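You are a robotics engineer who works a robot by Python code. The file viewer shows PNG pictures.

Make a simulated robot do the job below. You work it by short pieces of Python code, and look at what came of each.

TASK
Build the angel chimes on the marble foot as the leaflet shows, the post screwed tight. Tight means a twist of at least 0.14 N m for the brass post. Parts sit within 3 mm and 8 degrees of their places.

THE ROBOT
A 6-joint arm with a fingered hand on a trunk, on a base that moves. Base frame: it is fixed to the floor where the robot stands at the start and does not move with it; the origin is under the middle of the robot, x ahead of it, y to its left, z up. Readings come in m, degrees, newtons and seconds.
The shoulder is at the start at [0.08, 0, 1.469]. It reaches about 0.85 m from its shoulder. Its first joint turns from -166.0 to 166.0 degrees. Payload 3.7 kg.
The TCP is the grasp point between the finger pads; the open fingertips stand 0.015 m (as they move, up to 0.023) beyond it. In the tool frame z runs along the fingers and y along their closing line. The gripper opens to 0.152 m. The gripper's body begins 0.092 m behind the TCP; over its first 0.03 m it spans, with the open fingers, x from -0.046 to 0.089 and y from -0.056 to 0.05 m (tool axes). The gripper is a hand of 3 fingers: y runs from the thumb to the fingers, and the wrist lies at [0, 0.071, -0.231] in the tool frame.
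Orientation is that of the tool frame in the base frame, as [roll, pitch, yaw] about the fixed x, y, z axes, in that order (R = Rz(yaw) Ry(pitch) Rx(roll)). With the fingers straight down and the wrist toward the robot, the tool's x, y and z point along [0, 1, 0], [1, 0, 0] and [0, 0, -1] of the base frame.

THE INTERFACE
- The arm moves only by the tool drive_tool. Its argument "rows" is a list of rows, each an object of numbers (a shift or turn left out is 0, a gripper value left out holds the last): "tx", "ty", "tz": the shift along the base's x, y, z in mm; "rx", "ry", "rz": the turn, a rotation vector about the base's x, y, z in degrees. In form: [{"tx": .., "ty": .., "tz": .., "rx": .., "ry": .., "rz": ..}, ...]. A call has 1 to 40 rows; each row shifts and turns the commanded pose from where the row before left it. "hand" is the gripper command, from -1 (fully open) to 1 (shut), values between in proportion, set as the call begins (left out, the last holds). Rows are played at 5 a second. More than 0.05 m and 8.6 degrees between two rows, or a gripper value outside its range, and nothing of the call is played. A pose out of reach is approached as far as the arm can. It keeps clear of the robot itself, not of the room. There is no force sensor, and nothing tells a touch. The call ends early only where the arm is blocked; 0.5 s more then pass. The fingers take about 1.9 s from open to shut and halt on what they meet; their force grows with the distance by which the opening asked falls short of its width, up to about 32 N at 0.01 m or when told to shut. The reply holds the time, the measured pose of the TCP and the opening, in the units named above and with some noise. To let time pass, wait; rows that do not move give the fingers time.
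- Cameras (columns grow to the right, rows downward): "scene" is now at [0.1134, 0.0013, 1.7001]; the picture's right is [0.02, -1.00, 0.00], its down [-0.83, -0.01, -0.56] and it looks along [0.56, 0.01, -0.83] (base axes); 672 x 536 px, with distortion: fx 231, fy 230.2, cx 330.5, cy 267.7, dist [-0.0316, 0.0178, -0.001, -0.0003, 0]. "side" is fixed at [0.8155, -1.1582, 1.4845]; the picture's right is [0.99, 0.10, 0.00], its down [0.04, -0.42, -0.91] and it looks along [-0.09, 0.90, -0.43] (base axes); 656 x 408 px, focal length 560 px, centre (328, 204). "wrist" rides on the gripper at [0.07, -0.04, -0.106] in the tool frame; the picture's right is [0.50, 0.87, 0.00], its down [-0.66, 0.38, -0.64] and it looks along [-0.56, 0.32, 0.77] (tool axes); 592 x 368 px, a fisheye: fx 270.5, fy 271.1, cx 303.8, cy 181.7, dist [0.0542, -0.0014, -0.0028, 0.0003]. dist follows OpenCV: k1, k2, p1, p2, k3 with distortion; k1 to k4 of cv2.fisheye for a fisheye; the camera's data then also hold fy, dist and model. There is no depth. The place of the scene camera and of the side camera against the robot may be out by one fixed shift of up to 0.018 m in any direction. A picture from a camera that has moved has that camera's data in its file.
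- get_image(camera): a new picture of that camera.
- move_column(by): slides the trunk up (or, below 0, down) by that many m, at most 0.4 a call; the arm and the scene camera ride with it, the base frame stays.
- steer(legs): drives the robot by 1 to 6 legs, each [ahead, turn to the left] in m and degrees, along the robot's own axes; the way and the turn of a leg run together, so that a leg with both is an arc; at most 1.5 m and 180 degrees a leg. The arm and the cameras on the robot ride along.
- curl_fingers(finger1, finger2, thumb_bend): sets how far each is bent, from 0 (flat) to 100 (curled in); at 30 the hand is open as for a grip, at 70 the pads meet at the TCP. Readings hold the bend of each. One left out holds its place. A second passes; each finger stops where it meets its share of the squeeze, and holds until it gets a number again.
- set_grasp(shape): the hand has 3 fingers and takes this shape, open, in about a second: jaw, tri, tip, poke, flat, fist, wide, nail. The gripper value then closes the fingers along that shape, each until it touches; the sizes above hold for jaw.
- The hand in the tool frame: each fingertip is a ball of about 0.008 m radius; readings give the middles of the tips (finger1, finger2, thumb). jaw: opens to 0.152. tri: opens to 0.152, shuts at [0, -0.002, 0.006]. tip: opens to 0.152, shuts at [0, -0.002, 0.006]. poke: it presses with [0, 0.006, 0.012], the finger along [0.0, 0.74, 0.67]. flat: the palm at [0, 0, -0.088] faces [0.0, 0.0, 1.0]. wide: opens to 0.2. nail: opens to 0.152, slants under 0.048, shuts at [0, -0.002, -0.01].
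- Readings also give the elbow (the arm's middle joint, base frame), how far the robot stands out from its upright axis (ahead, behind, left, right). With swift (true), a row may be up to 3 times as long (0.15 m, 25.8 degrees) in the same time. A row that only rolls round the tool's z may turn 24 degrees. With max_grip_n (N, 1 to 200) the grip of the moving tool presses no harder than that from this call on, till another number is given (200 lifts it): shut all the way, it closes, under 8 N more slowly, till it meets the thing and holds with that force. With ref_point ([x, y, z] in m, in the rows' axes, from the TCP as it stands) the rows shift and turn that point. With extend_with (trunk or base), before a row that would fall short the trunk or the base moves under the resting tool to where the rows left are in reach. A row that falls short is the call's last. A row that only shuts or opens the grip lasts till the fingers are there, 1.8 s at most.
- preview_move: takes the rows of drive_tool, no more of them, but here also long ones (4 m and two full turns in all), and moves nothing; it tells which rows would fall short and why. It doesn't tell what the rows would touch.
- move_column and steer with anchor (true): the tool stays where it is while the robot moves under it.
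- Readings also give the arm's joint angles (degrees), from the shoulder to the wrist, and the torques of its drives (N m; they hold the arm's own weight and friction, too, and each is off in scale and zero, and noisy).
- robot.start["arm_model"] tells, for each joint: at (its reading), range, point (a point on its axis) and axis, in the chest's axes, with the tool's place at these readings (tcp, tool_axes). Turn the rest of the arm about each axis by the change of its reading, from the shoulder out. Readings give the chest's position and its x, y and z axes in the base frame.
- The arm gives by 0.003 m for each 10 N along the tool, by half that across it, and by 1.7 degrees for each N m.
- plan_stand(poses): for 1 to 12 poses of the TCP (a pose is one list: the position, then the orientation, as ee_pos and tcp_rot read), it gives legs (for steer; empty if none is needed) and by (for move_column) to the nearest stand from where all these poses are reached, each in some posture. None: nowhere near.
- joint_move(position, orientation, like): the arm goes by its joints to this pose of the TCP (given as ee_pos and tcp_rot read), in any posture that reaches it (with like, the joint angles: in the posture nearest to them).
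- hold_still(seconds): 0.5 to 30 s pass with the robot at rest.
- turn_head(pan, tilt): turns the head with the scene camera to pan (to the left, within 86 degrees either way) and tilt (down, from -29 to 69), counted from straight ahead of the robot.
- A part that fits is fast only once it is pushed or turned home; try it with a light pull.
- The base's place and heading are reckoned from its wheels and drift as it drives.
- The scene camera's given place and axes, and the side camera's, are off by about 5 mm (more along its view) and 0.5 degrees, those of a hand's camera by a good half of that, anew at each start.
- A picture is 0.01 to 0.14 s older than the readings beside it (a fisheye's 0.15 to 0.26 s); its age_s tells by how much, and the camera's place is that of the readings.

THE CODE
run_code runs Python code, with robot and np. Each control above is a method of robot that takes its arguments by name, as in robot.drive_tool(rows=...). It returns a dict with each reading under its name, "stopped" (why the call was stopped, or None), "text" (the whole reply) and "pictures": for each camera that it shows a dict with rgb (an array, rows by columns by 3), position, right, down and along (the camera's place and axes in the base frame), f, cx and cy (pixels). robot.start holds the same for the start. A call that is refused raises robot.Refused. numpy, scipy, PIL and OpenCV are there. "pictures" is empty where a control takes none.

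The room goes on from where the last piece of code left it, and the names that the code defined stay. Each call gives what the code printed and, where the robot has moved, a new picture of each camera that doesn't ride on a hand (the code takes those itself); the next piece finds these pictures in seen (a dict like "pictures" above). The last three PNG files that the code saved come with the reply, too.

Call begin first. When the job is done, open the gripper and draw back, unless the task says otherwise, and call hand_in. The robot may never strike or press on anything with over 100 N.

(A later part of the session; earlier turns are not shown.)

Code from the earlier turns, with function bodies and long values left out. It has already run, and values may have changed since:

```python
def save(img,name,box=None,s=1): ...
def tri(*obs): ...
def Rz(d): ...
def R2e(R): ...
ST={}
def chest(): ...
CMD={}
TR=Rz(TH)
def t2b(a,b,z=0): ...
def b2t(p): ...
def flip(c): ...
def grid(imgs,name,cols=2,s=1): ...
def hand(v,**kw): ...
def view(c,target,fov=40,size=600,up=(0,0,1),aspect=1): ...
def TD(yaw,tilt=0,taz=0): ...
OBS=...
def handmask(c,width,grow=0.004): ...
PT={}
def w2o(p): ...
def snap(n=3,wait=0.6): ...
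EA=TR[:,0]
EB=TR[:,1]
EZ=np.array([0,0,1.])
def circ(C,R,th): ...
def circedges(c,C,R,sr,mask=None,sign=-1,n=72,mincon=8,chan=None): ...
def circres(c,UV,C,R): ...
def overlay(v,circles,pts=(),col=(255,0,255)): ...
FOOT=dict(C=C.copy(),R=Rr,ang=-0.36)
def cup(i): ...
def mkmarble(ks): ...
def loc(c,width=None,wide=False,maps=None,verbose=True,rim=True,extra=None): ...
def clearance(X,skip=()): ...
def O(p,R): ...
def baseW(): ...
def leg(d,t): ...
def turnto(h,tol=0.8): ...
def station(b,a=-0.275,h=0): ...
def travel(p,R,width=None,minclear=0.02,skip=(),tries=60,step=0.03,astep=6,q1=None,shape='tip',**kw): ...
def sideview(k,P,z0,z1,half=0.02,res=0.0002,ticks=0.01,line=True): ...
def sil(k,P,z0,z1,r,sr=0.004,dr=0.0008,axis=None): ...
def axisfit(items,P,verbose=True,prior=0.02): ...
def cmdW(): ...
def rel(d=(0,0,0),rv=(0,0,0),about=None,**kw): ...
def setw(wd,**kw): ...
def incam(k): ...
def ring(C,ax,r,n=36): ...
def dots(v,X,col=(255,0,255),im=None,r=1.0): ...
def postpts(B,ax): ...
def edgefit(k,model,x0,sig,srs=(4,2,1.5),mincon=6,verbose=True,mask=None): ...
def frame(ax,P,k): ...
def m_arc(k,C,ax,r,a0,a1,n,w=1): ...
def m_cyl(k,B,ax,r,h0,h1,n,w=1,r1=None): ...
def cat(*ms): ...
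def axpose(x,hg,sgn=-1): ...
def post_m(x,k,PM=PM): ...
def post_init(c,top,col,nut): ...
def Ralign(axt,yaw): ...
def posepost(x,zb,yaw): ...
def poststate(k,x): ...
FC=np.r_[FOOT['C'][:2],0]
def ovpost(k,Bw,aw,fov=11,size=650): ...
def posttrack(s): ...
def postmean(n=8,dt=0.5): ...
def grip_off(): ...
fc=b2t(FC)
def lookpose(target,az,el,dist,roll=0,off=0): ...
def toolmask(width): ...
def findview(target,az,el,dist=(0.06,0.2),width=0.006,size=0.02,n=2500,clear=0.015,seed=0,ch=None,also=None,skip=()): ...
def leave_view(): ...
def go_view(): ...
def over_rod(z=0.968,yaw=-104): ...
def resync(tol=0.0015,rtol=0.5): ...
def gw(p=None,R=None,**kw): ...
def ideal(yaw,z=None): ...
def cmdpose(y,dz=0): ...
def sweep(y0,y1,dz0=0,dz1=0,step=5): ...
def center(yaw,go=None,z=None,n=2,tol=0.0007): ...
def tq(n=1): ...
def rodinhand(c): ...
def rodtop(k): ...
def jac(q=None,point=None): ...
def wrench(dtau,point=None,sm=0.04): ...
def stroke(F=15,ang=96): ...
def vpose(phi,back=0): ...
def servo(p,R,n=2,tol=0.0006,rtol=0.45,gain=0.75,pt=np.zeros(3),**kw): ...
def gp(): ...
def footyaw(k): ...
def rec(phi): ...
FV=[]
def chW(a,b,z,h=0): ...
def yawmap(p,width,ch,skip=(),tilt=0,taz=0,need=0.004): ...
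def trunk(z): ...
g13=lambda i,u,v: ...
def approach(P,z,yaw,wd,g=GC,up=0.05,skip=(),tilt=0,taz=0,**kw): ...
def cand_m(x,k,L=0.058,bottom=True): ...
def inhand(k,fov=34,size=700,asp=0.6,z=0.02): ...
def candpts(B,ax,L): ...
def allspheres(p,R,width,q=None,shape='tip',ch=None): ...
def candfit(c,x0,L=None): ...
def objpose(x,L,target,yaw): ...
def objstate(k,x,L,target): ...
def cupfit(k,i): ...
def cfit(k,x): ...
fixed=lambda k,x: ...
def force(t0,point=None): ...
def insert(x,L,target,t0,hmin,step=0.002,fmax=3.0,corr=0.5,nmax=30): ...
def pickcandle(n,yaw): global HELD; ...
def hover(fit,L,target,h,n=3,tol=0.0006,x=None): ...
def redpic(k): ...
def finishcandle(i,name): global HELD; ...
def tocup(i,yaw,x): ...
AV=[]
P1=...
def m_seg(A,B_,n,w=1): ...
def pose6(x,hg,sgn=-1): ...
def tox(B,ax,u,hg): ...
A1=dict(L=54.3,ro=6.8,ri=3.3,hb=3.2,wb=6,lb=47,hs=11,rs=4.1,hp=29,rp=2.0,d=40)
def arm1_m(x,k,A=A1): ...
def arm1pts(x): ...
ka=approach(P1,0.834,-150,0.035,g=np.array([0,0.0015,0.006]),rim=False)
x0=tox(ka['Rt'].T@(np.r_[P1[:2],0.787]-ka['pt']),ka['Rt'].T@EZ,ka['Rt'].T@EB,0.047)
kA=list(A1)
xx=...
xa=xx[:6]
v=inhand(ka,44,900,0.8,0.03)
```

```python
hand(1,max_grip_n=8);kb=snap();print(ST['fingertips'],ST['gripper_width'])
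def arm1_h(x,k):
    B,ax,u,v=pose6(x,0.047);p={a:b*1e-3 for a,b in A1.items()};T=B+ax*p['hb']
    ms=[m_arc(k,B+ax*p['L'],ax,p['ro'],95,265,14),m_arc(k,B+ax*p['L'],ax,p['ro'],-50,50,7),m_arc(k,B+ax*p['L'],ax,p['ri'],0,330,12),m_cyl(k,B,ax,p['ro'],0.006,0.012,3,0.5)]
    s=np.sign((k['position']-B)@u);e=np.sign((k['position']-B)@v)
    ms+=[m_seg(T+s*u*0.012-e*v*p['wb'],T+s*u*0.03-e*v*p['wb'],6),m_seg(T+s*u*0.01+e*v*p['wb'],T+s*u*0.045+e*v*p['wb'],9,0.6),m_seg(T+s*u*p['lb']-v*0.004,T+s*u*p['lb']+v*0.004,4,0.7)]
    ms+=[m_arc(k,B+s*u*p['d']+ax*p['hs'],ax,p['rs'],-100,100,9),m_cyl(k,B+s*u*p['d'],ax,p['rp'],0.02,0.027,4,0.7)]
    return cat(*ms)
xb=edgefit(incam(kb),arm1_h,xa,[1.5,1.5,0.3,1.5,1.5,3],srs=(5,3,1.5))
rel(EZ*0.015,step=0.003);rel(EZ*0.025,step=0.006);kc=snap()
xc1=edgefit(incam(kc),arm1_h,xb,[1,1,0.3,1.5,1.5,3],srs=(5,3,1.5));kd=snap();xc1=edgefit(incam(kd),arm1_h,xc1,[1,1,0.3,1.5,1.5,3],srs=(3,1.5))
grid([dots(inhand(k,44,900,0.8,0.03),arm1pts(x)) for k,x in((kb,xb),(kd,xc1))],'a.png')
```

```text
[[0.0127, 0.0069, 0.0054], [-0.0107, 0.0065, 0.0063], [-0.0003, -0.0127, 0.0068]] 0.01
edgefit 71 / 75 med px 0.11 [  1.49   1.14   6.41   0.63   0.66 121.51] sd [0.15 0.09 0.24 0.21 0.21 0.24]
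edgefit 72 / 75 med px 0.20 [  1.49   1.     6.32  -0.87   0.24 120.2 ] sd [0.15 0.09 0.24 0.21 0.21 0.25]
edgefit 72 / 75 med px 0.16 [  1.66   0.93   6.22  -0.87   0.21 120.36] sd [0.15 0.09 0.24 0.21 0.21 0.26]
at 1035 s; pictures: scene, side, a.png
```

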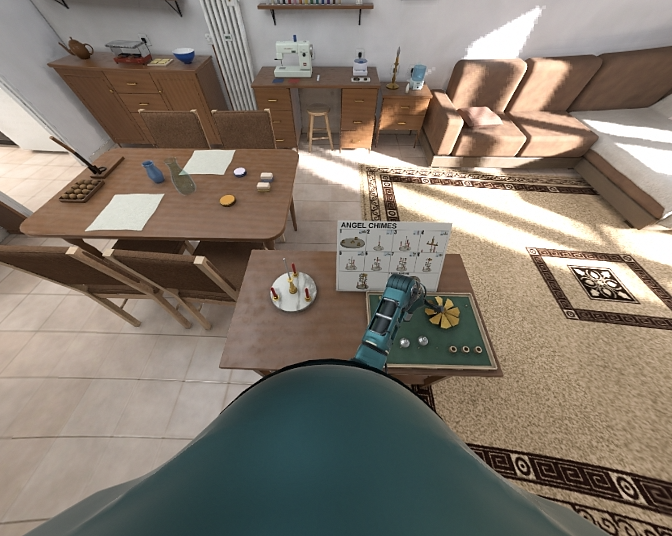

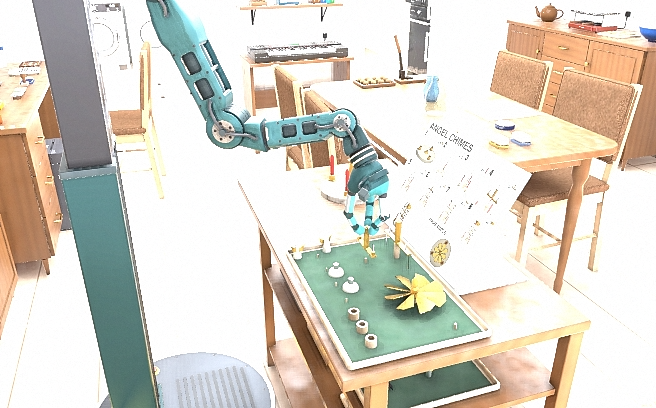

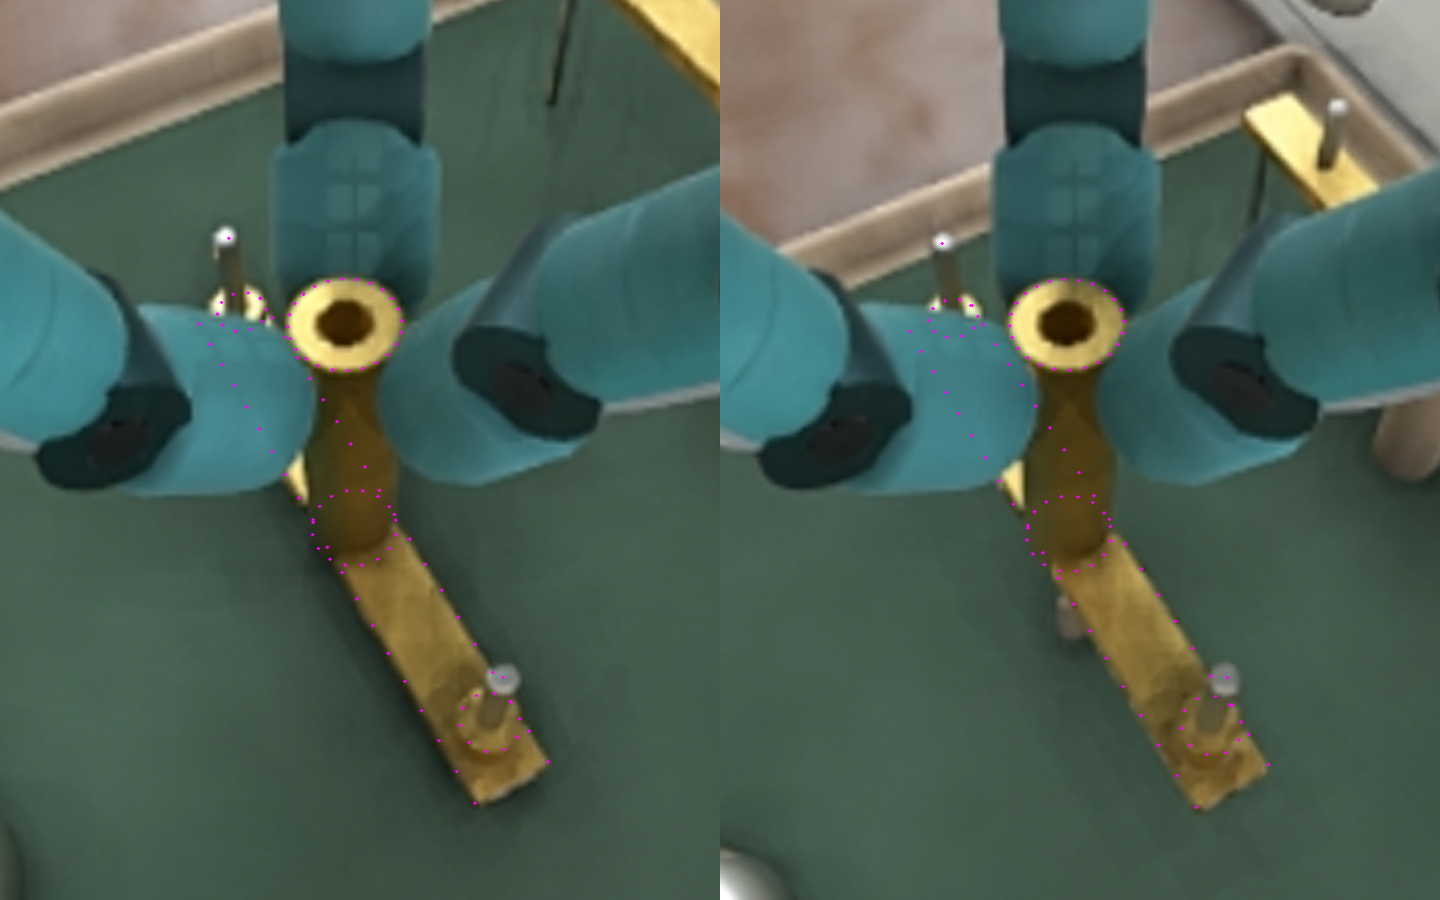

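```python
for k in FV:
    s=sil(k,FC,0.99,1.012,0.003,0.002,0.0004);s2=sil(k,FC,0.905,0.93,0.003,0.002,0.0004);print((TR.T@s[0])[:2].round(2),np.round(s[1:],5),np.round(s2[1:],5))
RT=axisfit([(k,0.99,1.012,0.003) for k in FV],FC);print((TR.T@(RT-FC)*1000))
save(np.hstack([sideview(k,RT,1.005,1.03,0.008,0.00005,0.005) for k in FV]),'b.png')
for n in('arm1','arm1t'):OBS.pop(n)
B,ax,u,v=pose6(xc1,0.047)
HELD=np.array([np.r_[B+u*s+ax*0.003,0.008] for s in np.linspace(-0.044,0.044,9)]+[np.r_[B+ax*h,0.008] for h in(0.012,0.024)]+[np.r_[B+u*s+ax*0.02,0.008] for s in(-0.04,0.04)])
UB=Rz(FOOT['ang'])@EB
def Robj(ax,u,U):
    A=np.array([u,np.cross(ax,u),ax]).T;W_=np.array([U,np.cross(EZ,U),EZ]).T;return W_@A.T
Rp=Robj(ax,u,UB);print(R2e(TR.T@Rp))
trunk(1.44)
rel(EZ*0.06,step=0.015)
travel(t2b(0.22,0.55,1.05),TD(-140),step=0.025)
RT[2]=1.021
travel(RT+EZ*0.025-Rp@B,Rp,step=0.02)
k=loc(snap());x2=edgefit(incam(k),arm1_h,xc1,[.5,.5,0.3,1,1,1],srs=(2,1.2));objstate(k,xc1[:5],0.047,RT)
v=view(k,RT,50,900,aspect=0.8);save(dots(v,np.r_[ring(RT-EZ*0.0015,EZ,0.003,12),ring(FC+EZ*0.886,EZ,0.011)],(0,0,255),dots(v,arm1pts(xc1)@k['Rt'].T+k['pt'])),'a.png')
```

```text
[ 0.88 -0.48] [-0.0003  0.0029 58.5873] [ -0.0001   0.0027 101.8905]
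[ 0.35 -0.94] [-0.0006  0.0029 34.3364] [-0.0003  0.0029 83.0977]
[ 0.59 -0.81] [-0.0006  0.0029 37.5917] [-0.0004  0.0029 84.6429]
[0.98 0.21] [-0.0001  0.003  46.694 ] [-0.0001  0.0029 63.8501]
offs [-0.3 -0.7 -0.6 -0.2] res [-0.2  0.1  0.   0.1] [(np.float64(2.9), 58), (np.float64(2.9), 34), (np.float64(3.0), 37), (np.float64(3.0), 46)]
[-0.1705  0.5401  0.    ]
[ 179.7884    0.8673 -150.0088]
loc 10 39 med 0.23 corr [ 0.1  1.  -0.2  0.8  0.1 -0.2] sd [0.4 0.4 0.3 1.  1.  1.1]
edgefit 73 / 75 med px 0.18 [  1.97   0.8    6.19  -0.94   1.11 120.32] sd [0.14 0.09 0.23 0.21 0.2  0.25]
  bottom-target mm [ 1.1  5.7 25.5] tilt [ 0.08 -0.4 ]
at 1044 s; pictures: scene, side, b.png, a.png
```

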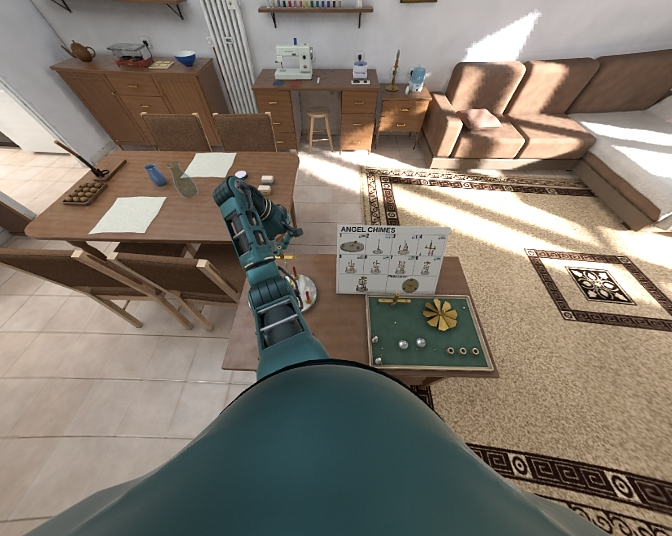

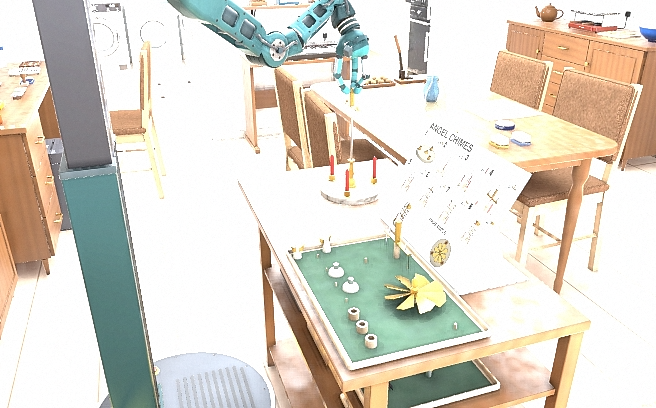

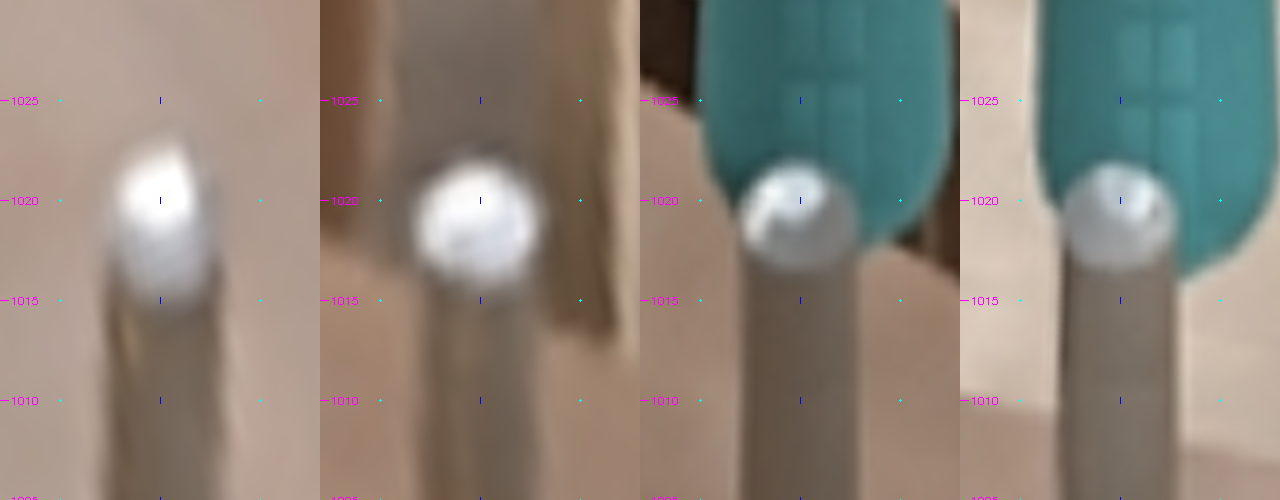

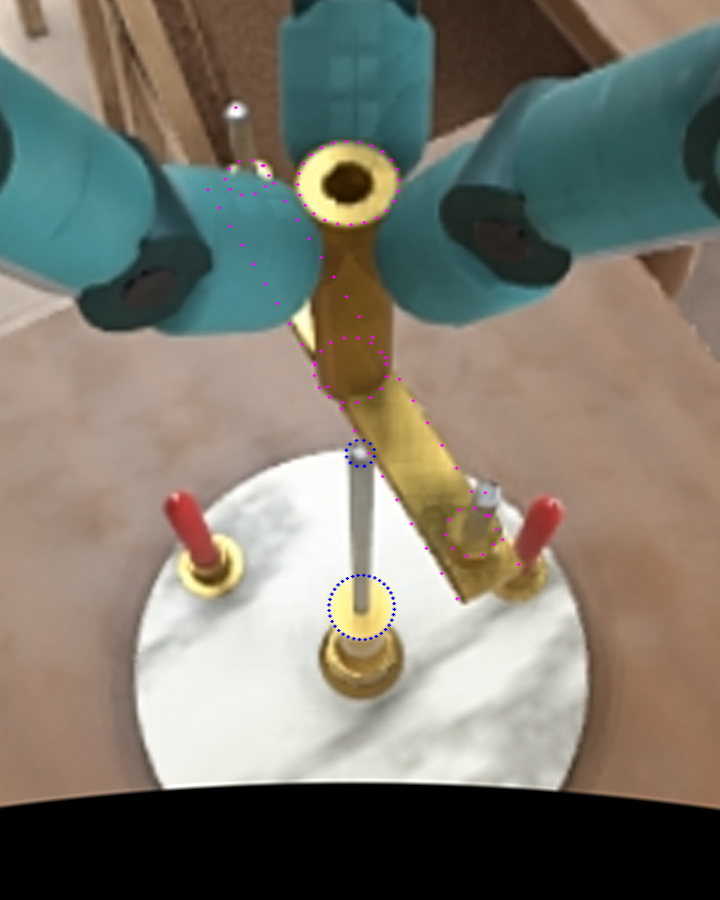

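```python
RT[2]=1.0205
a1fit=lambda k,x: edgefit(incam(k),arm1_h,x,[.3,.3,0.2,.5,.5,1],srs=(2,1.2),verbose=False)
rel(-EB*0.0055-EA*0.001-EZ*0.005);k=loc(snap());x2=a1fit(k,x2);print(x2)
k,x2,Bw,aw=hover(a1fit,0.047,RT,0.003,x=x2);print(x2)
v=view(k,RT,40,800,aspect=0.8);save(dots(v,np.r_[ring(RT-EZ*0.0015,EZ,0.003,12),ring(FC+EZ*0.886,EZ,0.011)],(0,0,255),dots(v,arm1pts(x2)@k['Rt'].T+k['pt'])),'a.png')
t0=tq(2);k,d,F=insert(x2,0.047,RT,t0,-0.008,corr=0.4,fmax=1.5,step=0.002)
```

```text
loc 11 43 med 0.22 corr [-0.5  2.   0.   1.6  0.6 -0.1] sd [0.4 0.4 0.3 1.  1.  1.1]
[  1.9043   0.7887   6.1912  -0.9309   0.9844 119.8318]
  bottom-target mm [-0.6 -0.6 20.5] tilt [0.09 0.31]
  bottom-target mm [0.5 0.1 3.5] tilt [-0.23  0.25]
[  1.8366   0.8015   6.1924  -0.9796   0.8946 119.8503]
  at [0.6 0.1 3.5] F [ 0.  -0.  -0.1]
  at [-0.4 -0.6  2.3] F [-0.1  0.   0.2]
  at [-1.  -0.4 -0.3] F [-0.   0.  -0.1]
  at [ 0.  -0.2 -2.5] F [-0.1 -0.  -0. ]
  at [ 0.6 -0.8 -4.4] F [-0.  -0.   0.4]
  at [ 0.9 -0.8 -6. ] F [0. 0. 0.]
  at [ 0.1  0.3 -8.2] F [0. 0. 0.]
at 1060 s; pictures: scene, side, a.png
```

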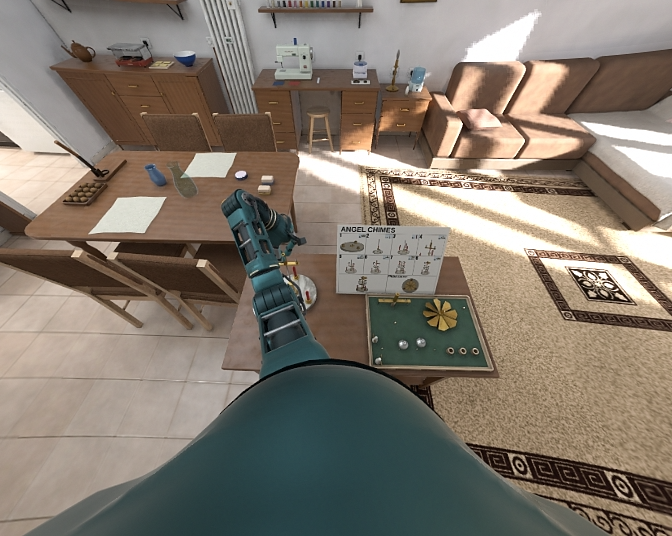

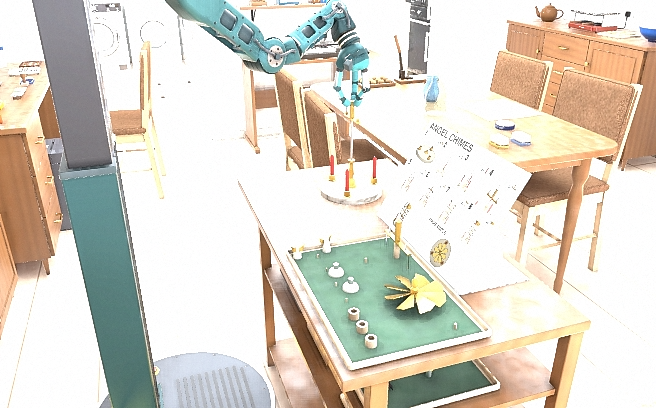

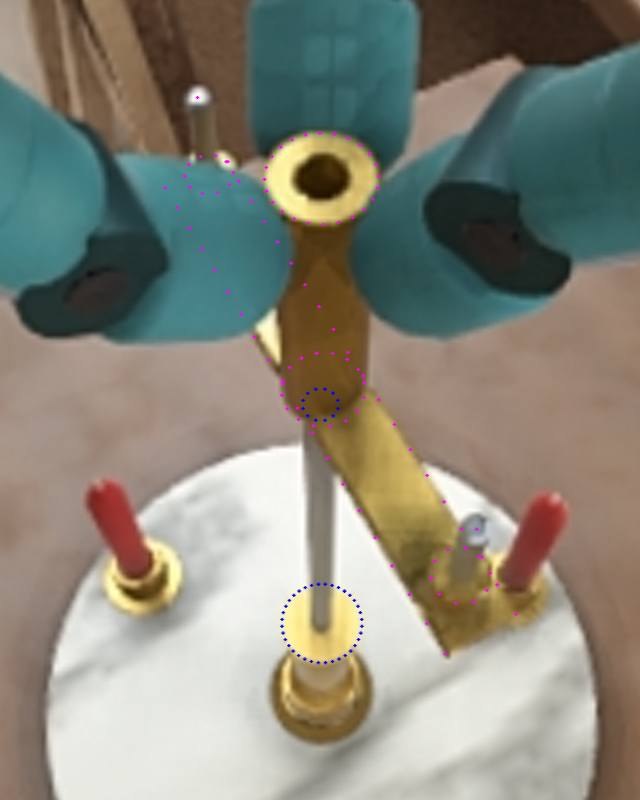

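```python
def slide(x,L,target,hmin,step=0.01,fmax=2.0,corr=0.6):
    t0=tq(1)
    for i in range(30):
        k=loc(snap(2,0),verbose=False);B,ax=axpose(x,L);Bw=k['pt']+k['Rt']@B;d=Bw-target
        t1=tq(1);F=TR.T@wrench(t1-t0,w2o(Bw),sm=0.05)[0][:3];print('  at',(TR.T@d*1000).round(1),'F',F.round(1),'tilt',np.degrees(TR.T@k['Rt']@ax)[:2].round(1))
        if np.abs(F).max()>fmax or d[2]<hmin+0.001: break
        if np.abs(F).max()<0.6: t0=t1
        rel(np.r_[-d[:2]*corr,-min(step,d[2]-hmin)],step=0.003)
    return k,d,F
SEAT=np.r_[(RT[:2]+FC[:2])/2,0.886]
k,d,F=slide(x2,0.047,SEAT,0.006)
x3=a1fit(k,x2);print(x3);save(flip(k),'a.png',None,2)
```

```text
at [ -0.1   0.1 126. ] F [-0.1  0.   0. ] tilt [-0.2  0.3]
  at [ -0.4  -0.4 117.1] F [-0.2 -0.  -0.2] tilt [-0.1  0.3]
  at [ -0.4   0.  106.4] F [0.2 0.2 0.2] tilt [-0.2  0.2]
  at [ 0.5 -0.2 96.8] F [ 0.1  0.2 -0.1] tilt [-0.2  0.2]
  at [ 0.4  0.1 86.6] F [ 0.8  0.1 -0.6] tilt [-0.3  0.3]
  at [ 1.   0.1 76.1] F [ 0.4 -0.  -0.4] tilt [-0.1  0.3]
  at [-0.6 -0.7 67.2] F [-2.3 -1.3 -0.1] tilt [-0.3  0.2]
[  2.0631   0.9369   6.2152  -1.3013   1.2572 118.9976]
at 1071 s; pictures: scene, side, a.png
```

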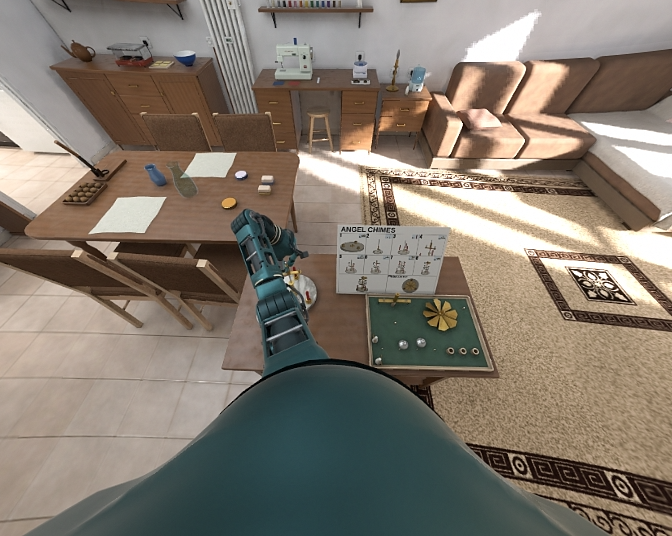

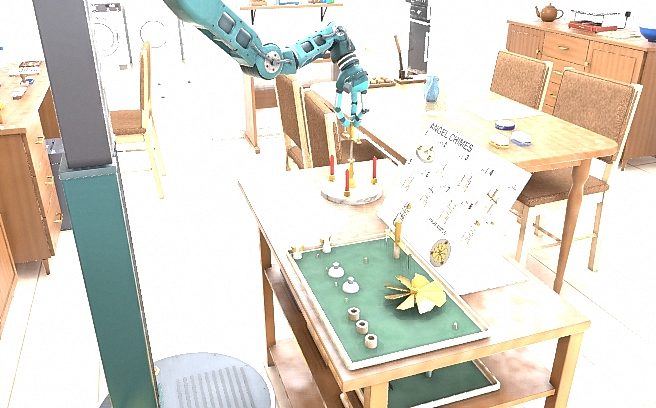

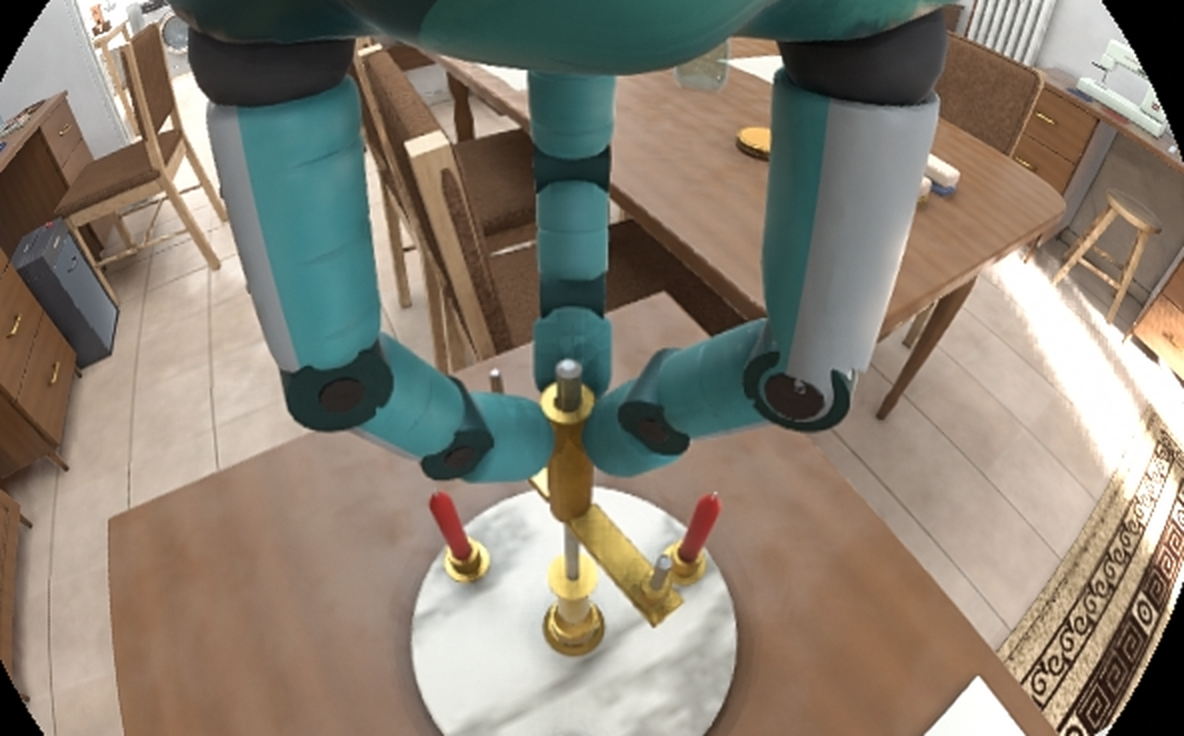

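```python
def slide(x,L,target,hmin,step=0.01,fmax=2.0,corr=0.3,F0=np.zeros(3)):
    t0=tq(1);Fb=np.array(F0,float)
    for i in range(30):
        k=loc(snap(2,0),verbose=False);B,ax=axpose(x,L);Bw=k['pt']+k['Rt']@B;d=Bw-target
        t1=tq(1);F=Fb+TR.T@wrench(t1-t0,w2o(Bw),sm=0.05)[0][:3];print('  at',(TR.T@d*1000).round(1),'F',F.round(1),'tilt',np.degrees(TR.T@k['Rt']@ax)[:2].round(1))
        if F[2]<-fmax or np.abs(F[:2]).max()>5 or d[2]<hmin+0.0008: break
        if np.abs(F).max()<0.6: t0=t1;Fb=np.zeros(3)
        rel(np.r_[-d[:2]*corr-(TR@np.r_[F[:2],0])[:2]*0.00025,-min(step,d[2]-hmin)],step=0.003)
    return k,d,F
k,d,F=slide(x3,0.047,SEAT,0.005,F0=F)
x3=a1fit(k,x3);print(x3);save(flip(k),'a.png',None,2)
```

```text
at [-1.1 -1.3 65.8] F [-2.3 -1.3  0.1] tilt [-0.1  0.7]
  at [-0.3 -0.1 56.5] F [-0.4  1.5  0.7] tilt [-0.   0.7]
  at [-0.2  0.2 46.9] F [-1.6  1.8 -0.1] tilt [-0.1  0.8]
  at [ 0.1 -0.3 35.5] F [-1.1 -0.5  0.5] tilt [-0.1  0.7]
  at [ 0.4 -0.2 25.8] F [0.3 1.2 0.4] tilt [-0.   0.8]
  at [ 0.6 -0.6 15.9] F [-1.1 -0.5  0.5] tilt [-0.1  0.6]
  at [ 0.3 -0.3  5.6] F [-0.9 -0.3  0.3] tilt [-0.1  0.8]
[  2.5593   1.1063   6.3545  -1.5726   1.1941 117.6071]
at 1083 s; pictures: scene, side, a.png
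```

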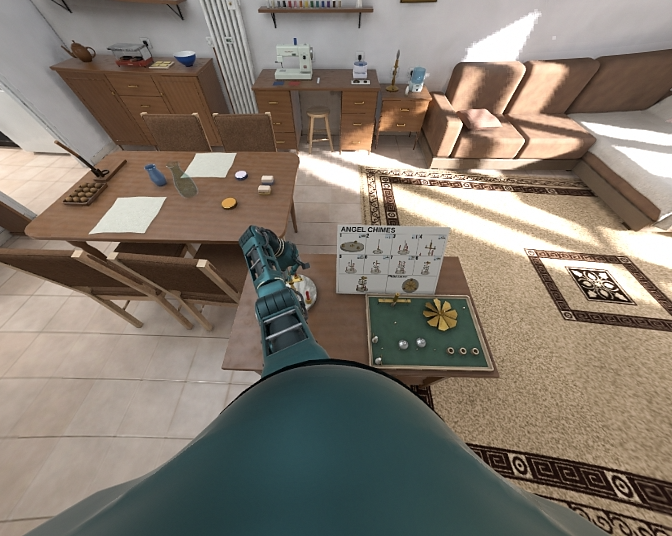

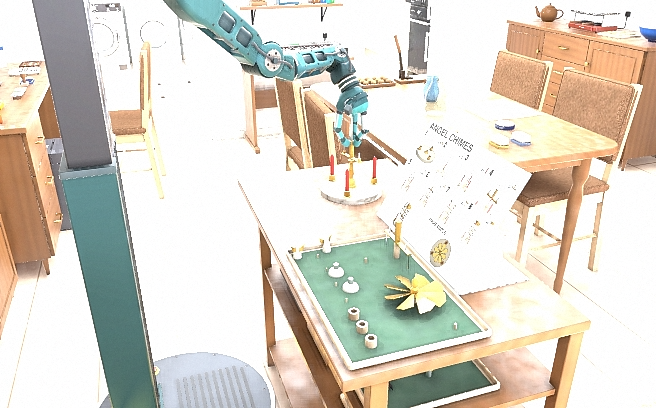

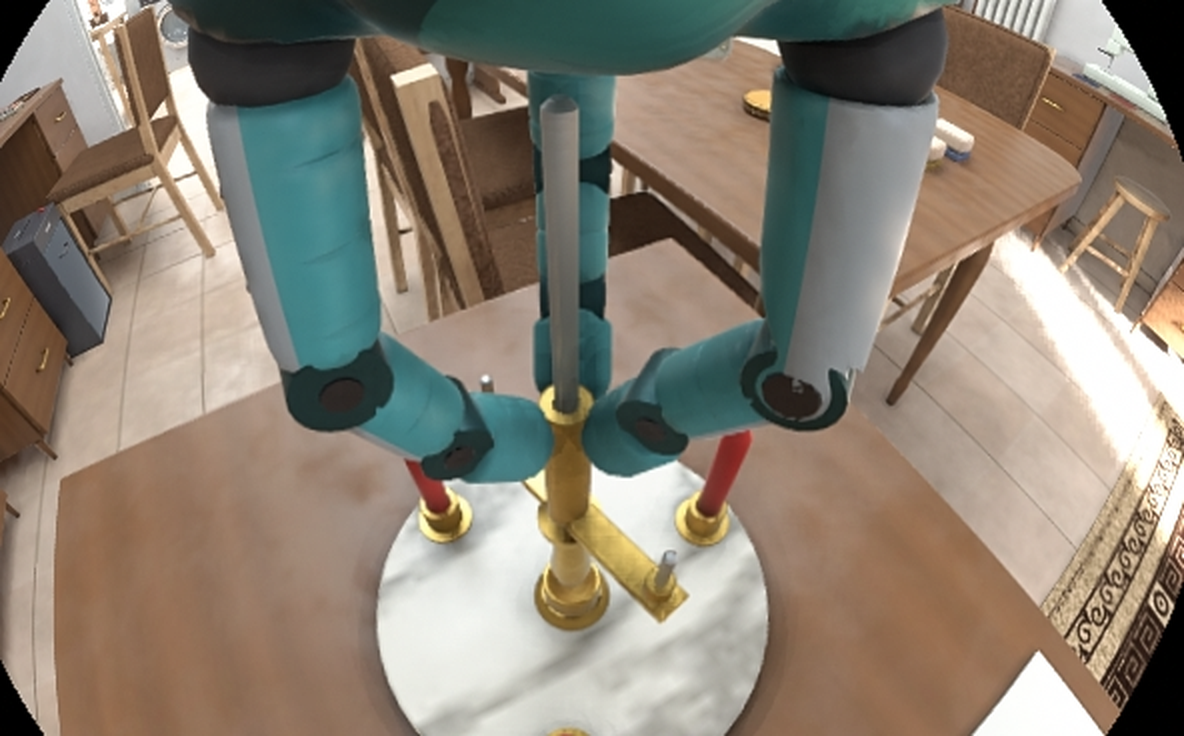

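```python
def baryaw(k,x,hg=0.047):
    B,ax,u,v=pose6(x,hg);U=k['Rt']@u;return np.degrees(np.arctan2(np.cross(UB,U)[2],UB@U))
def refit6(k,model,x,span=9):
    best=None
    x=edgefit(incam(k),model,x,[.5,.5,0.2,1,1,6],srs=(7,4,2,1.2),verbose=False);return x
x3=refit6(k,arm1_h,x3);e=baryaw(k,x3);print(x3,e)
rel(rv=(0,0,-e),about=CMD['R']@(x3[:3]*1e-3));k=loc(snap());x3=refit6(k,arm1_h,x3);print(x3,baryaw(k,x3))
k,d,F=slide(x3,0.047,SEAT,-0.005,step=0.002,fmax=3,F0=F)
x3=refit6(k,arm1_h,x3);print(x3,baryaw(k,x3))
save(dots(inhand(k,44,900,0.8,0.03),arm1pts(x3)),'a.png')
```

```text
[  2.568    1.1622   6.4427  -1.8569   1.1366 115.5306] 5.042297934448428
loc 11 31 med 0.35 corr [-0.5  1.1 -0.2  0.9  0.5 -0.2] sd [0.3 0.3 0.2 1.1 1.1 1. ]
[  2.8881   1.1556   6.3927  -2.5219   1.3512 109.743 ] 5.817264276931178
  at [-1.3 -2.2  5.5] F [-0.8 -0.3  0.3] tilt [0.8 1.8]
  at [-0.9 -2.1  4.2] F [-0.9 -0.   0.4] tilt [1.  1.8]
  at [-0.6 -1.4  2. ] F [0.3 1.1 0.4] tilt [0.9 1.8]
  at [-0.2 -1.6  0.4] F [ 0.8  0.8 -0.1] tilt [1.1 1.8]
  at [-0.1 -1.4  0.1] F [ 1.3  1.6 -2.9] tilt [1.  1.8]
  at [-0.5 -1.5 -0.5] F [ 0.8  2.  -5.4] tilt [0.8 1.7]
[  2.654    1.6103   6.291   -1.3723   1.2596 105.3038] 10.107632435315526
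at 1092 s; pictures: scene, side, a.png
```

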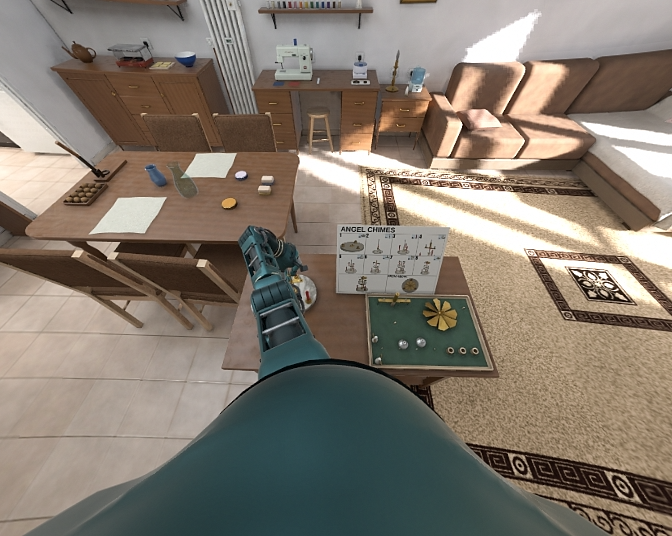

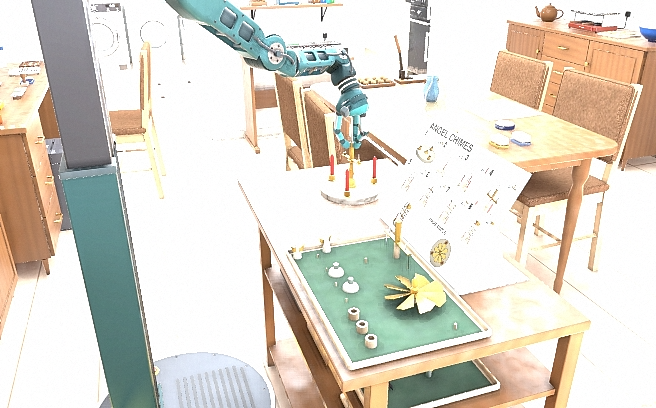

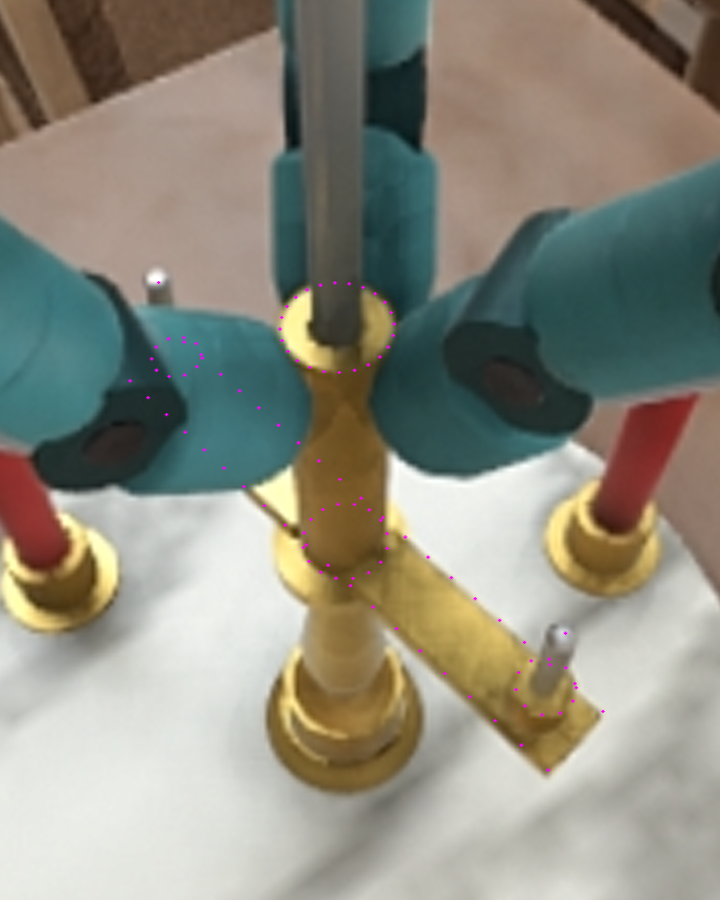

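```python
rel(EZ*0.0015-EA*0.0002-EB*0.0005)
for i in range(3):
    k=loc(snap(2),verbose=False);x3=refit6(k,arm1_h,x3);e=baryaw(k,x3);print(x3.round(1),round(e,1),ST['fingertips'],ST['joint torques'])
    if abs(e)<1.5: break
    rel(rv=(0,0,-e),about=CMD['R']@(x3[:3]*1e-3),astep=3)
k=loc(snap(2),verbose=False);x3=refit6(k,arm1_h,x3);print(x3.round(1),baryaw(k,x3))
save(dots(inhand(k,44,900,0.8,0.03),arm1pts(x3)),'a.png')
```

```text
[  2.8   1.5   6.3  -1.3   1.  104.9] 10.5 [[0.0133, 0.0069, 0.0055], [-0.0089, 0.0049, 0.0065], [-0.0004, -0.0123, 0.006]] [-0.79, 14.86, -0.21, 4.14, 0.06, 0.6, 0.3]
[  2.6   1.5   6.1  -1.4   1.4 101.6] 3.4 [[0.0133, 0.0069, 0.0055], [-0.0089, 0.0049, 0.0065], [-0.0004, -0.0123, 0.006]] [-1.16, 15.85, -0.28, 4.24, 0.26, 0.6, 0.29]
Traceback (most recent call last):
  File "code99", line 6, in <module>
    rel(rv=(0,0,-e),about=CMD['R']@(x3[:3]*1e-3),astep=3)
    ~~~^^^^^^^^^^^^^^^^^^^^^^^^^^^^^^^^^^^^^^^^^^^^^^^^^^
RuntimeError: path: no ik at 1/2
at 1095 s; pictures: scene, side
```

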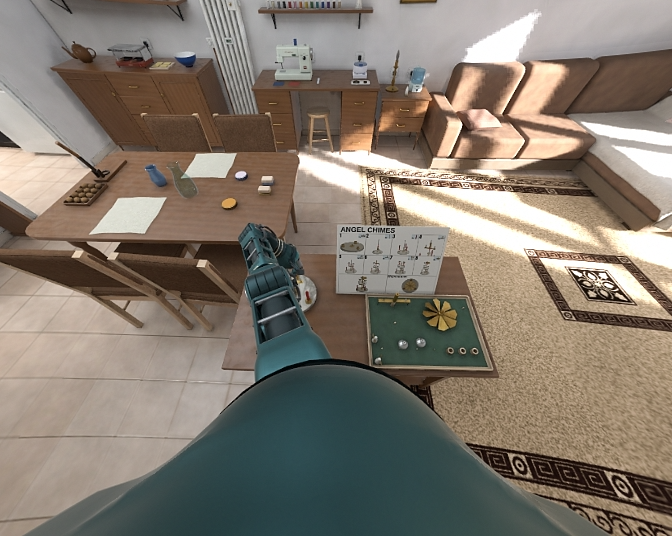

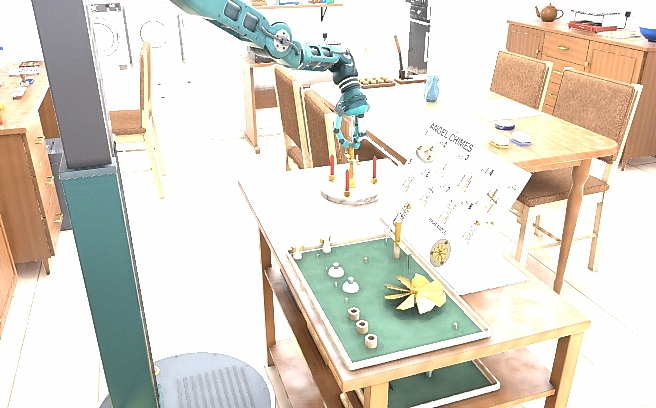

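```python
setw(0.035);HELD=np.zeros((0,4))
def arm1_w(x,k,A=A1):
    B,ax,u,v=pose6(x,0.0,1);p={a:b*1e-3 for a,b in A.items()};T=B+ax*p['hb']
    ms=[m_arc(k,B+ax*p['L'],ax,p['ro'],-130,130,16)];e=np.sign((k['position']-B)@v)
    for s in(-1,1):
        ms+=[m_seg(T+s*u*0.014-e*v*p['wb'],T+s*u*0.03-e*v*p['wb'],6),m_seg(T+s*u*0.014+e*v*p['wb']-ax*0.003,T+s*u*0.045+e*v*p['wb']-ax*0.003,9,0.6)]
        ms+=[m_arc(k,B+s*u*p['d']+ax*p['hs'],ax,p['rs'],-100,100,9),m_cyl(k,B+s*u*p['d'],ax,p['rp'],0.02,0.027,4,0.7),m_arc(k,B+s*u*p['d']+ax*0.0285,ax,0.0017,110,250,5,0.7)]
    return cat(*ms)
def arm1ptsW(x):
    B,ax,u,v=pose6(x,0.0,1);T=B+ax*0.0032
    return np.r_[ring(B+ax*0.0543,ax,0.0068,24),ring(B+u*0.04+ax*0.011,ax,0.0041,10),ring(B-u*0.04+ax*0.011,ax,0.0041,10),[B+s*u*0.04+ax*0.0295 for s in(-1,1)],[T+u*a+v*b for a in np.linspace(-0.047,0.047,20) for b in(-0.006,0.006)]]
UBA=np.degrees(np.arctan2(UB[1],UB[0]))
def fitarm1(k,yaw0):
    x=edgefit(k,arm1_w,np.r_[SEAT*1000,0,0,UBA+yaw0],[.4,.4,1,.5,.5,5],srs=(5,3,1.5),mask=handmask(k['raw'],k['raw']['width'],0.001),verbose=False)
    print('arm1 offset',(TR.T@(x[:3]-SEAT*1000)).round(1),'tilt',x[3:5].round(1),'yaw %.1f'%(x[5]-UBA));return x
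k1=loc(snap());xw=fitarm1(k1,3.4)
rel(EZ*0.01);rel(rv=(0,0,45),astep=5);k2=loc(snap());xw2=fitarm1(k2,xw[5]-UBA)
grid([dots(view(k,SEAT+EZ*0.02,44,800,aspect=0.9),arm1ptsW(x)) for k,x in((k1,xw),(k2,xw2))],'a.png')
```

```text
loc 9 31 med 0.42 corr [ 0.1  1.4  0.2  0.8 -0.1 -0.4] sd [0.3 0.3 0.2 1.1 1.1 1. ]
arm1 offset [0.1 0.1 0.5] tilt [-0.4  0. ] yaw 3.6
loc 8 31 med 0.31 corr [ 0.2  0.4  0.2  0.2  0.3 -0.3] sd [0.3 0.3 0.2 1.1 1.1 1. ]
arm1 offset [ 0.6  0.1 -1.4] tilt [-0.7  1.1] yaw 3.0
at 1100 s; pictures: scene, side, a.png
```

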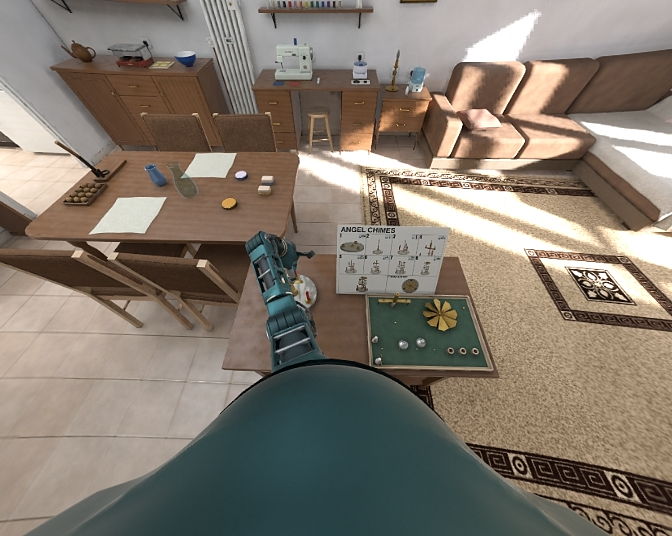

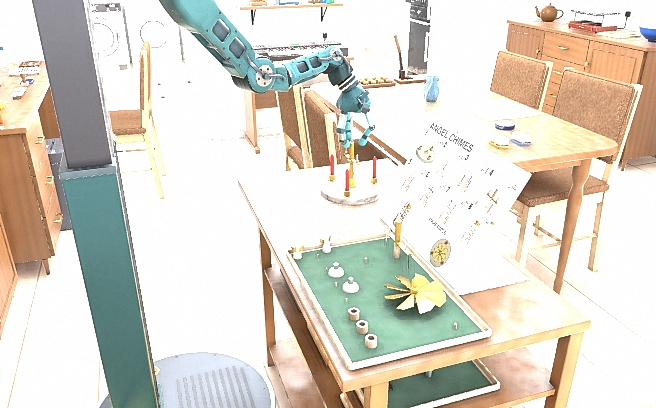

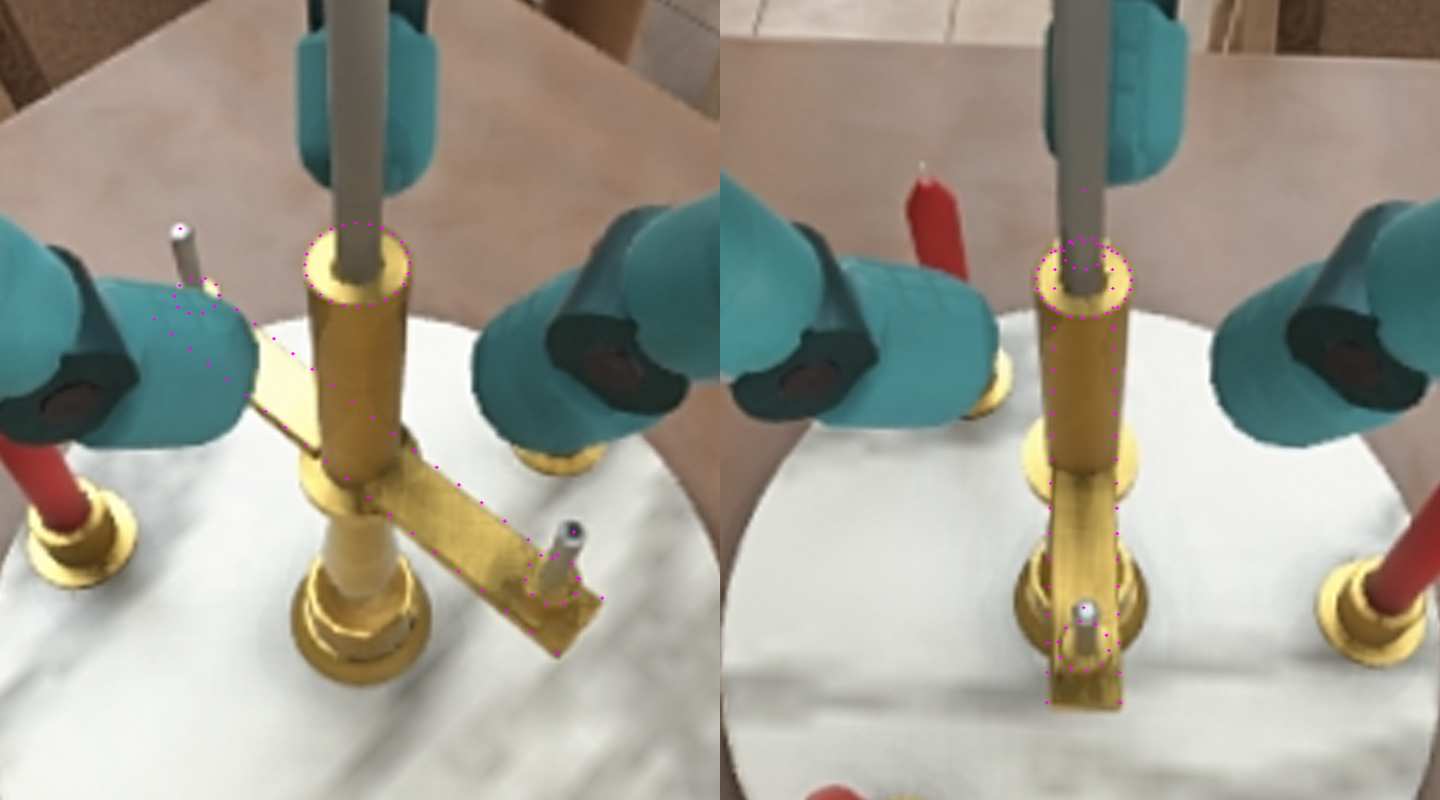

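```python
GT=np.array([0.0003,0.0012,0.006])
def twist(z,deg,yaw,F=5):
    R=TD(yaw);gw(np.r_[RT[:2],z]-R@GT,R,step=0.006);servo(np.r_[RT[:2],z]-R@GT,R,n=2,pt=GT)
    setw(0.022);hand(1,max_grip_n=F);rel(rv=(0,0,deg),about=CMD['R']@GT,astep=2);setw(0.035)
    return loc(snap())
k=twist(0.934,-3.6,-135);xw=fitarm1(k,0)
```

```text
err mm [-1.1 -2.9 -0.8] deg [-0.24  0.08 -0.24] n 18
  err mm [-0.2 -0.1 -0.9] deg [-0.27  0.03 -0.19] n 18
loc 11 29 med 0.40 corr [-1.1  1.1  0.3  0.4  1.   0. ] sd [0.3 0.3 0.2 1.1 1.1 1. ]
arm1 offset [0.3 0.4 0. ] tilt [-0.3  0.1] yaw -1.5
at 1108 s; pictures: scene, side
```

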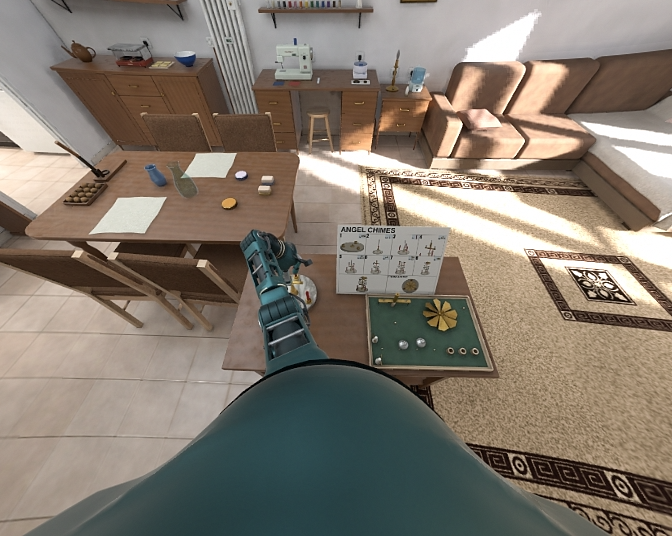

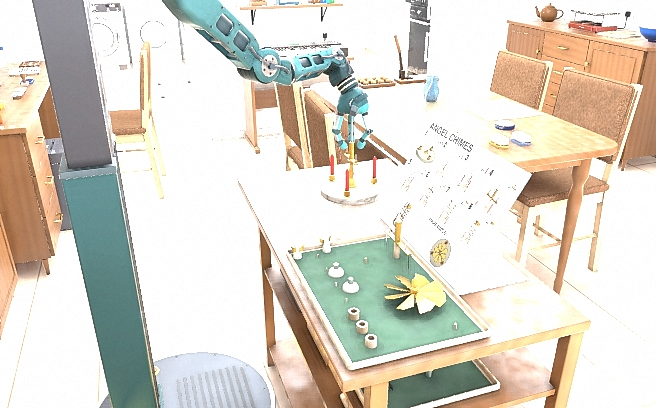

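```python
setw(0.09);PV=[]
gw(np.r_[RT[:2],0.955],TD(-160),step=0.01);PV.append(loc(snap()))
gw(np.r_[RT[:2],0.955],TD(-92),step=0.01);PV.append(loc(snap()))
gw(np.r_[RT[:2],0.96],TD(-140),step=0.01);PV.append(loc(snap()))
for k in PV: xw=fitarm1(k,-1.5)
gw(np.r_[RT[:2],1.055],TD(-135),step=0.02)
OBS['barA']=('b',np.array([fc[0],fc[1],0.8875]),np.array([0.006,0.047,0.002]));OBS['tubeA']=('c',fc[0],fc[1],0.007,0.886,0.941)
OBS['pinL']=('c',fc[0],fc[1]+0.04,0.004,0.886,0.916);OBS['pinR']=('c',fc[0],fc[1]-0.04,0.004,0.886,0.916)
travel(t2b(0.2,0.55,1.02),TD(-135),step=0.025)
BV=[]
for a,b,z,yaw,tl,az in[(0.125,0.295,0.85,-210,20,0),(0.12,0.29,0.86,-150,0,0),(0.11,0.28,0.845,-175,35,30),(0.09,0.41,0.86,-200,20,0)]:
    try: travel(t2b(a,b,z),TD(yaw,tl,az));BV.append(loc(snap(),rim=False));print(ST['joint angles'])
    except RuntimeError as e: print(yaw,e)
grid([flip(k) for k in BV],'a.png',2,1.3)
```

```text
loc 13 41 med 0.24 corr [-0.6  1.6  0.6  1.3  0.9 -0.7] sd [0.3 0.3 0.2 1.  1.1 1. ]
loc 6 35 med 0.39 corr [-0.3  1.2 -0.7  0.2  0.5 -0.5] sd [0.3 0.3 0.2 1.1 1.1 1.1]
loc 10 39 med 0.37 corr [-0.1  1.1  0.1  0.3  0.4 -0.7] sd [0.3 0.3 0.2 1.  1.1 1. ]
arm1 offset [-0.2 -0.   0.4] tilt [-0.3  0.5] yaw -1.7
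arm1 offset [0.2 0.2 0.5] tilt [ 0.1 -0.4] yaw -2.4
arm1 offset [0.  0.5 0.3] tilt [-0.1  0.1] yaw -1.4
loc: too few features
[42.2, 7.5, 0.0, 83.3, -27.8, -70.4, -91.4]
loc 3 0 med 0.27 corr [-0.6  0.8 -1.2  0.   1.   0.5] sd [0.5 0.4 0.4 1.1 1.1 1.1]
[42.1, 9.4, 0.0, 84.0, -13.8, -55.9, -158.0]
loc 9 0 med 0.22 corr [-0.2  0.9  0.6  0.1 -0.5  0.2] sd [0.5 0.4 0.4 0.9 1.  1. ]
[62.7, 8.9, 0.0, 75.8, 18.5, -50.0, -153.6]
loc: too few features
[27.8, -10.2, 0.0, 104.4, -31.7, -74.3, -87.7]
at 1134 s; pictures: scene, side, a.png
```

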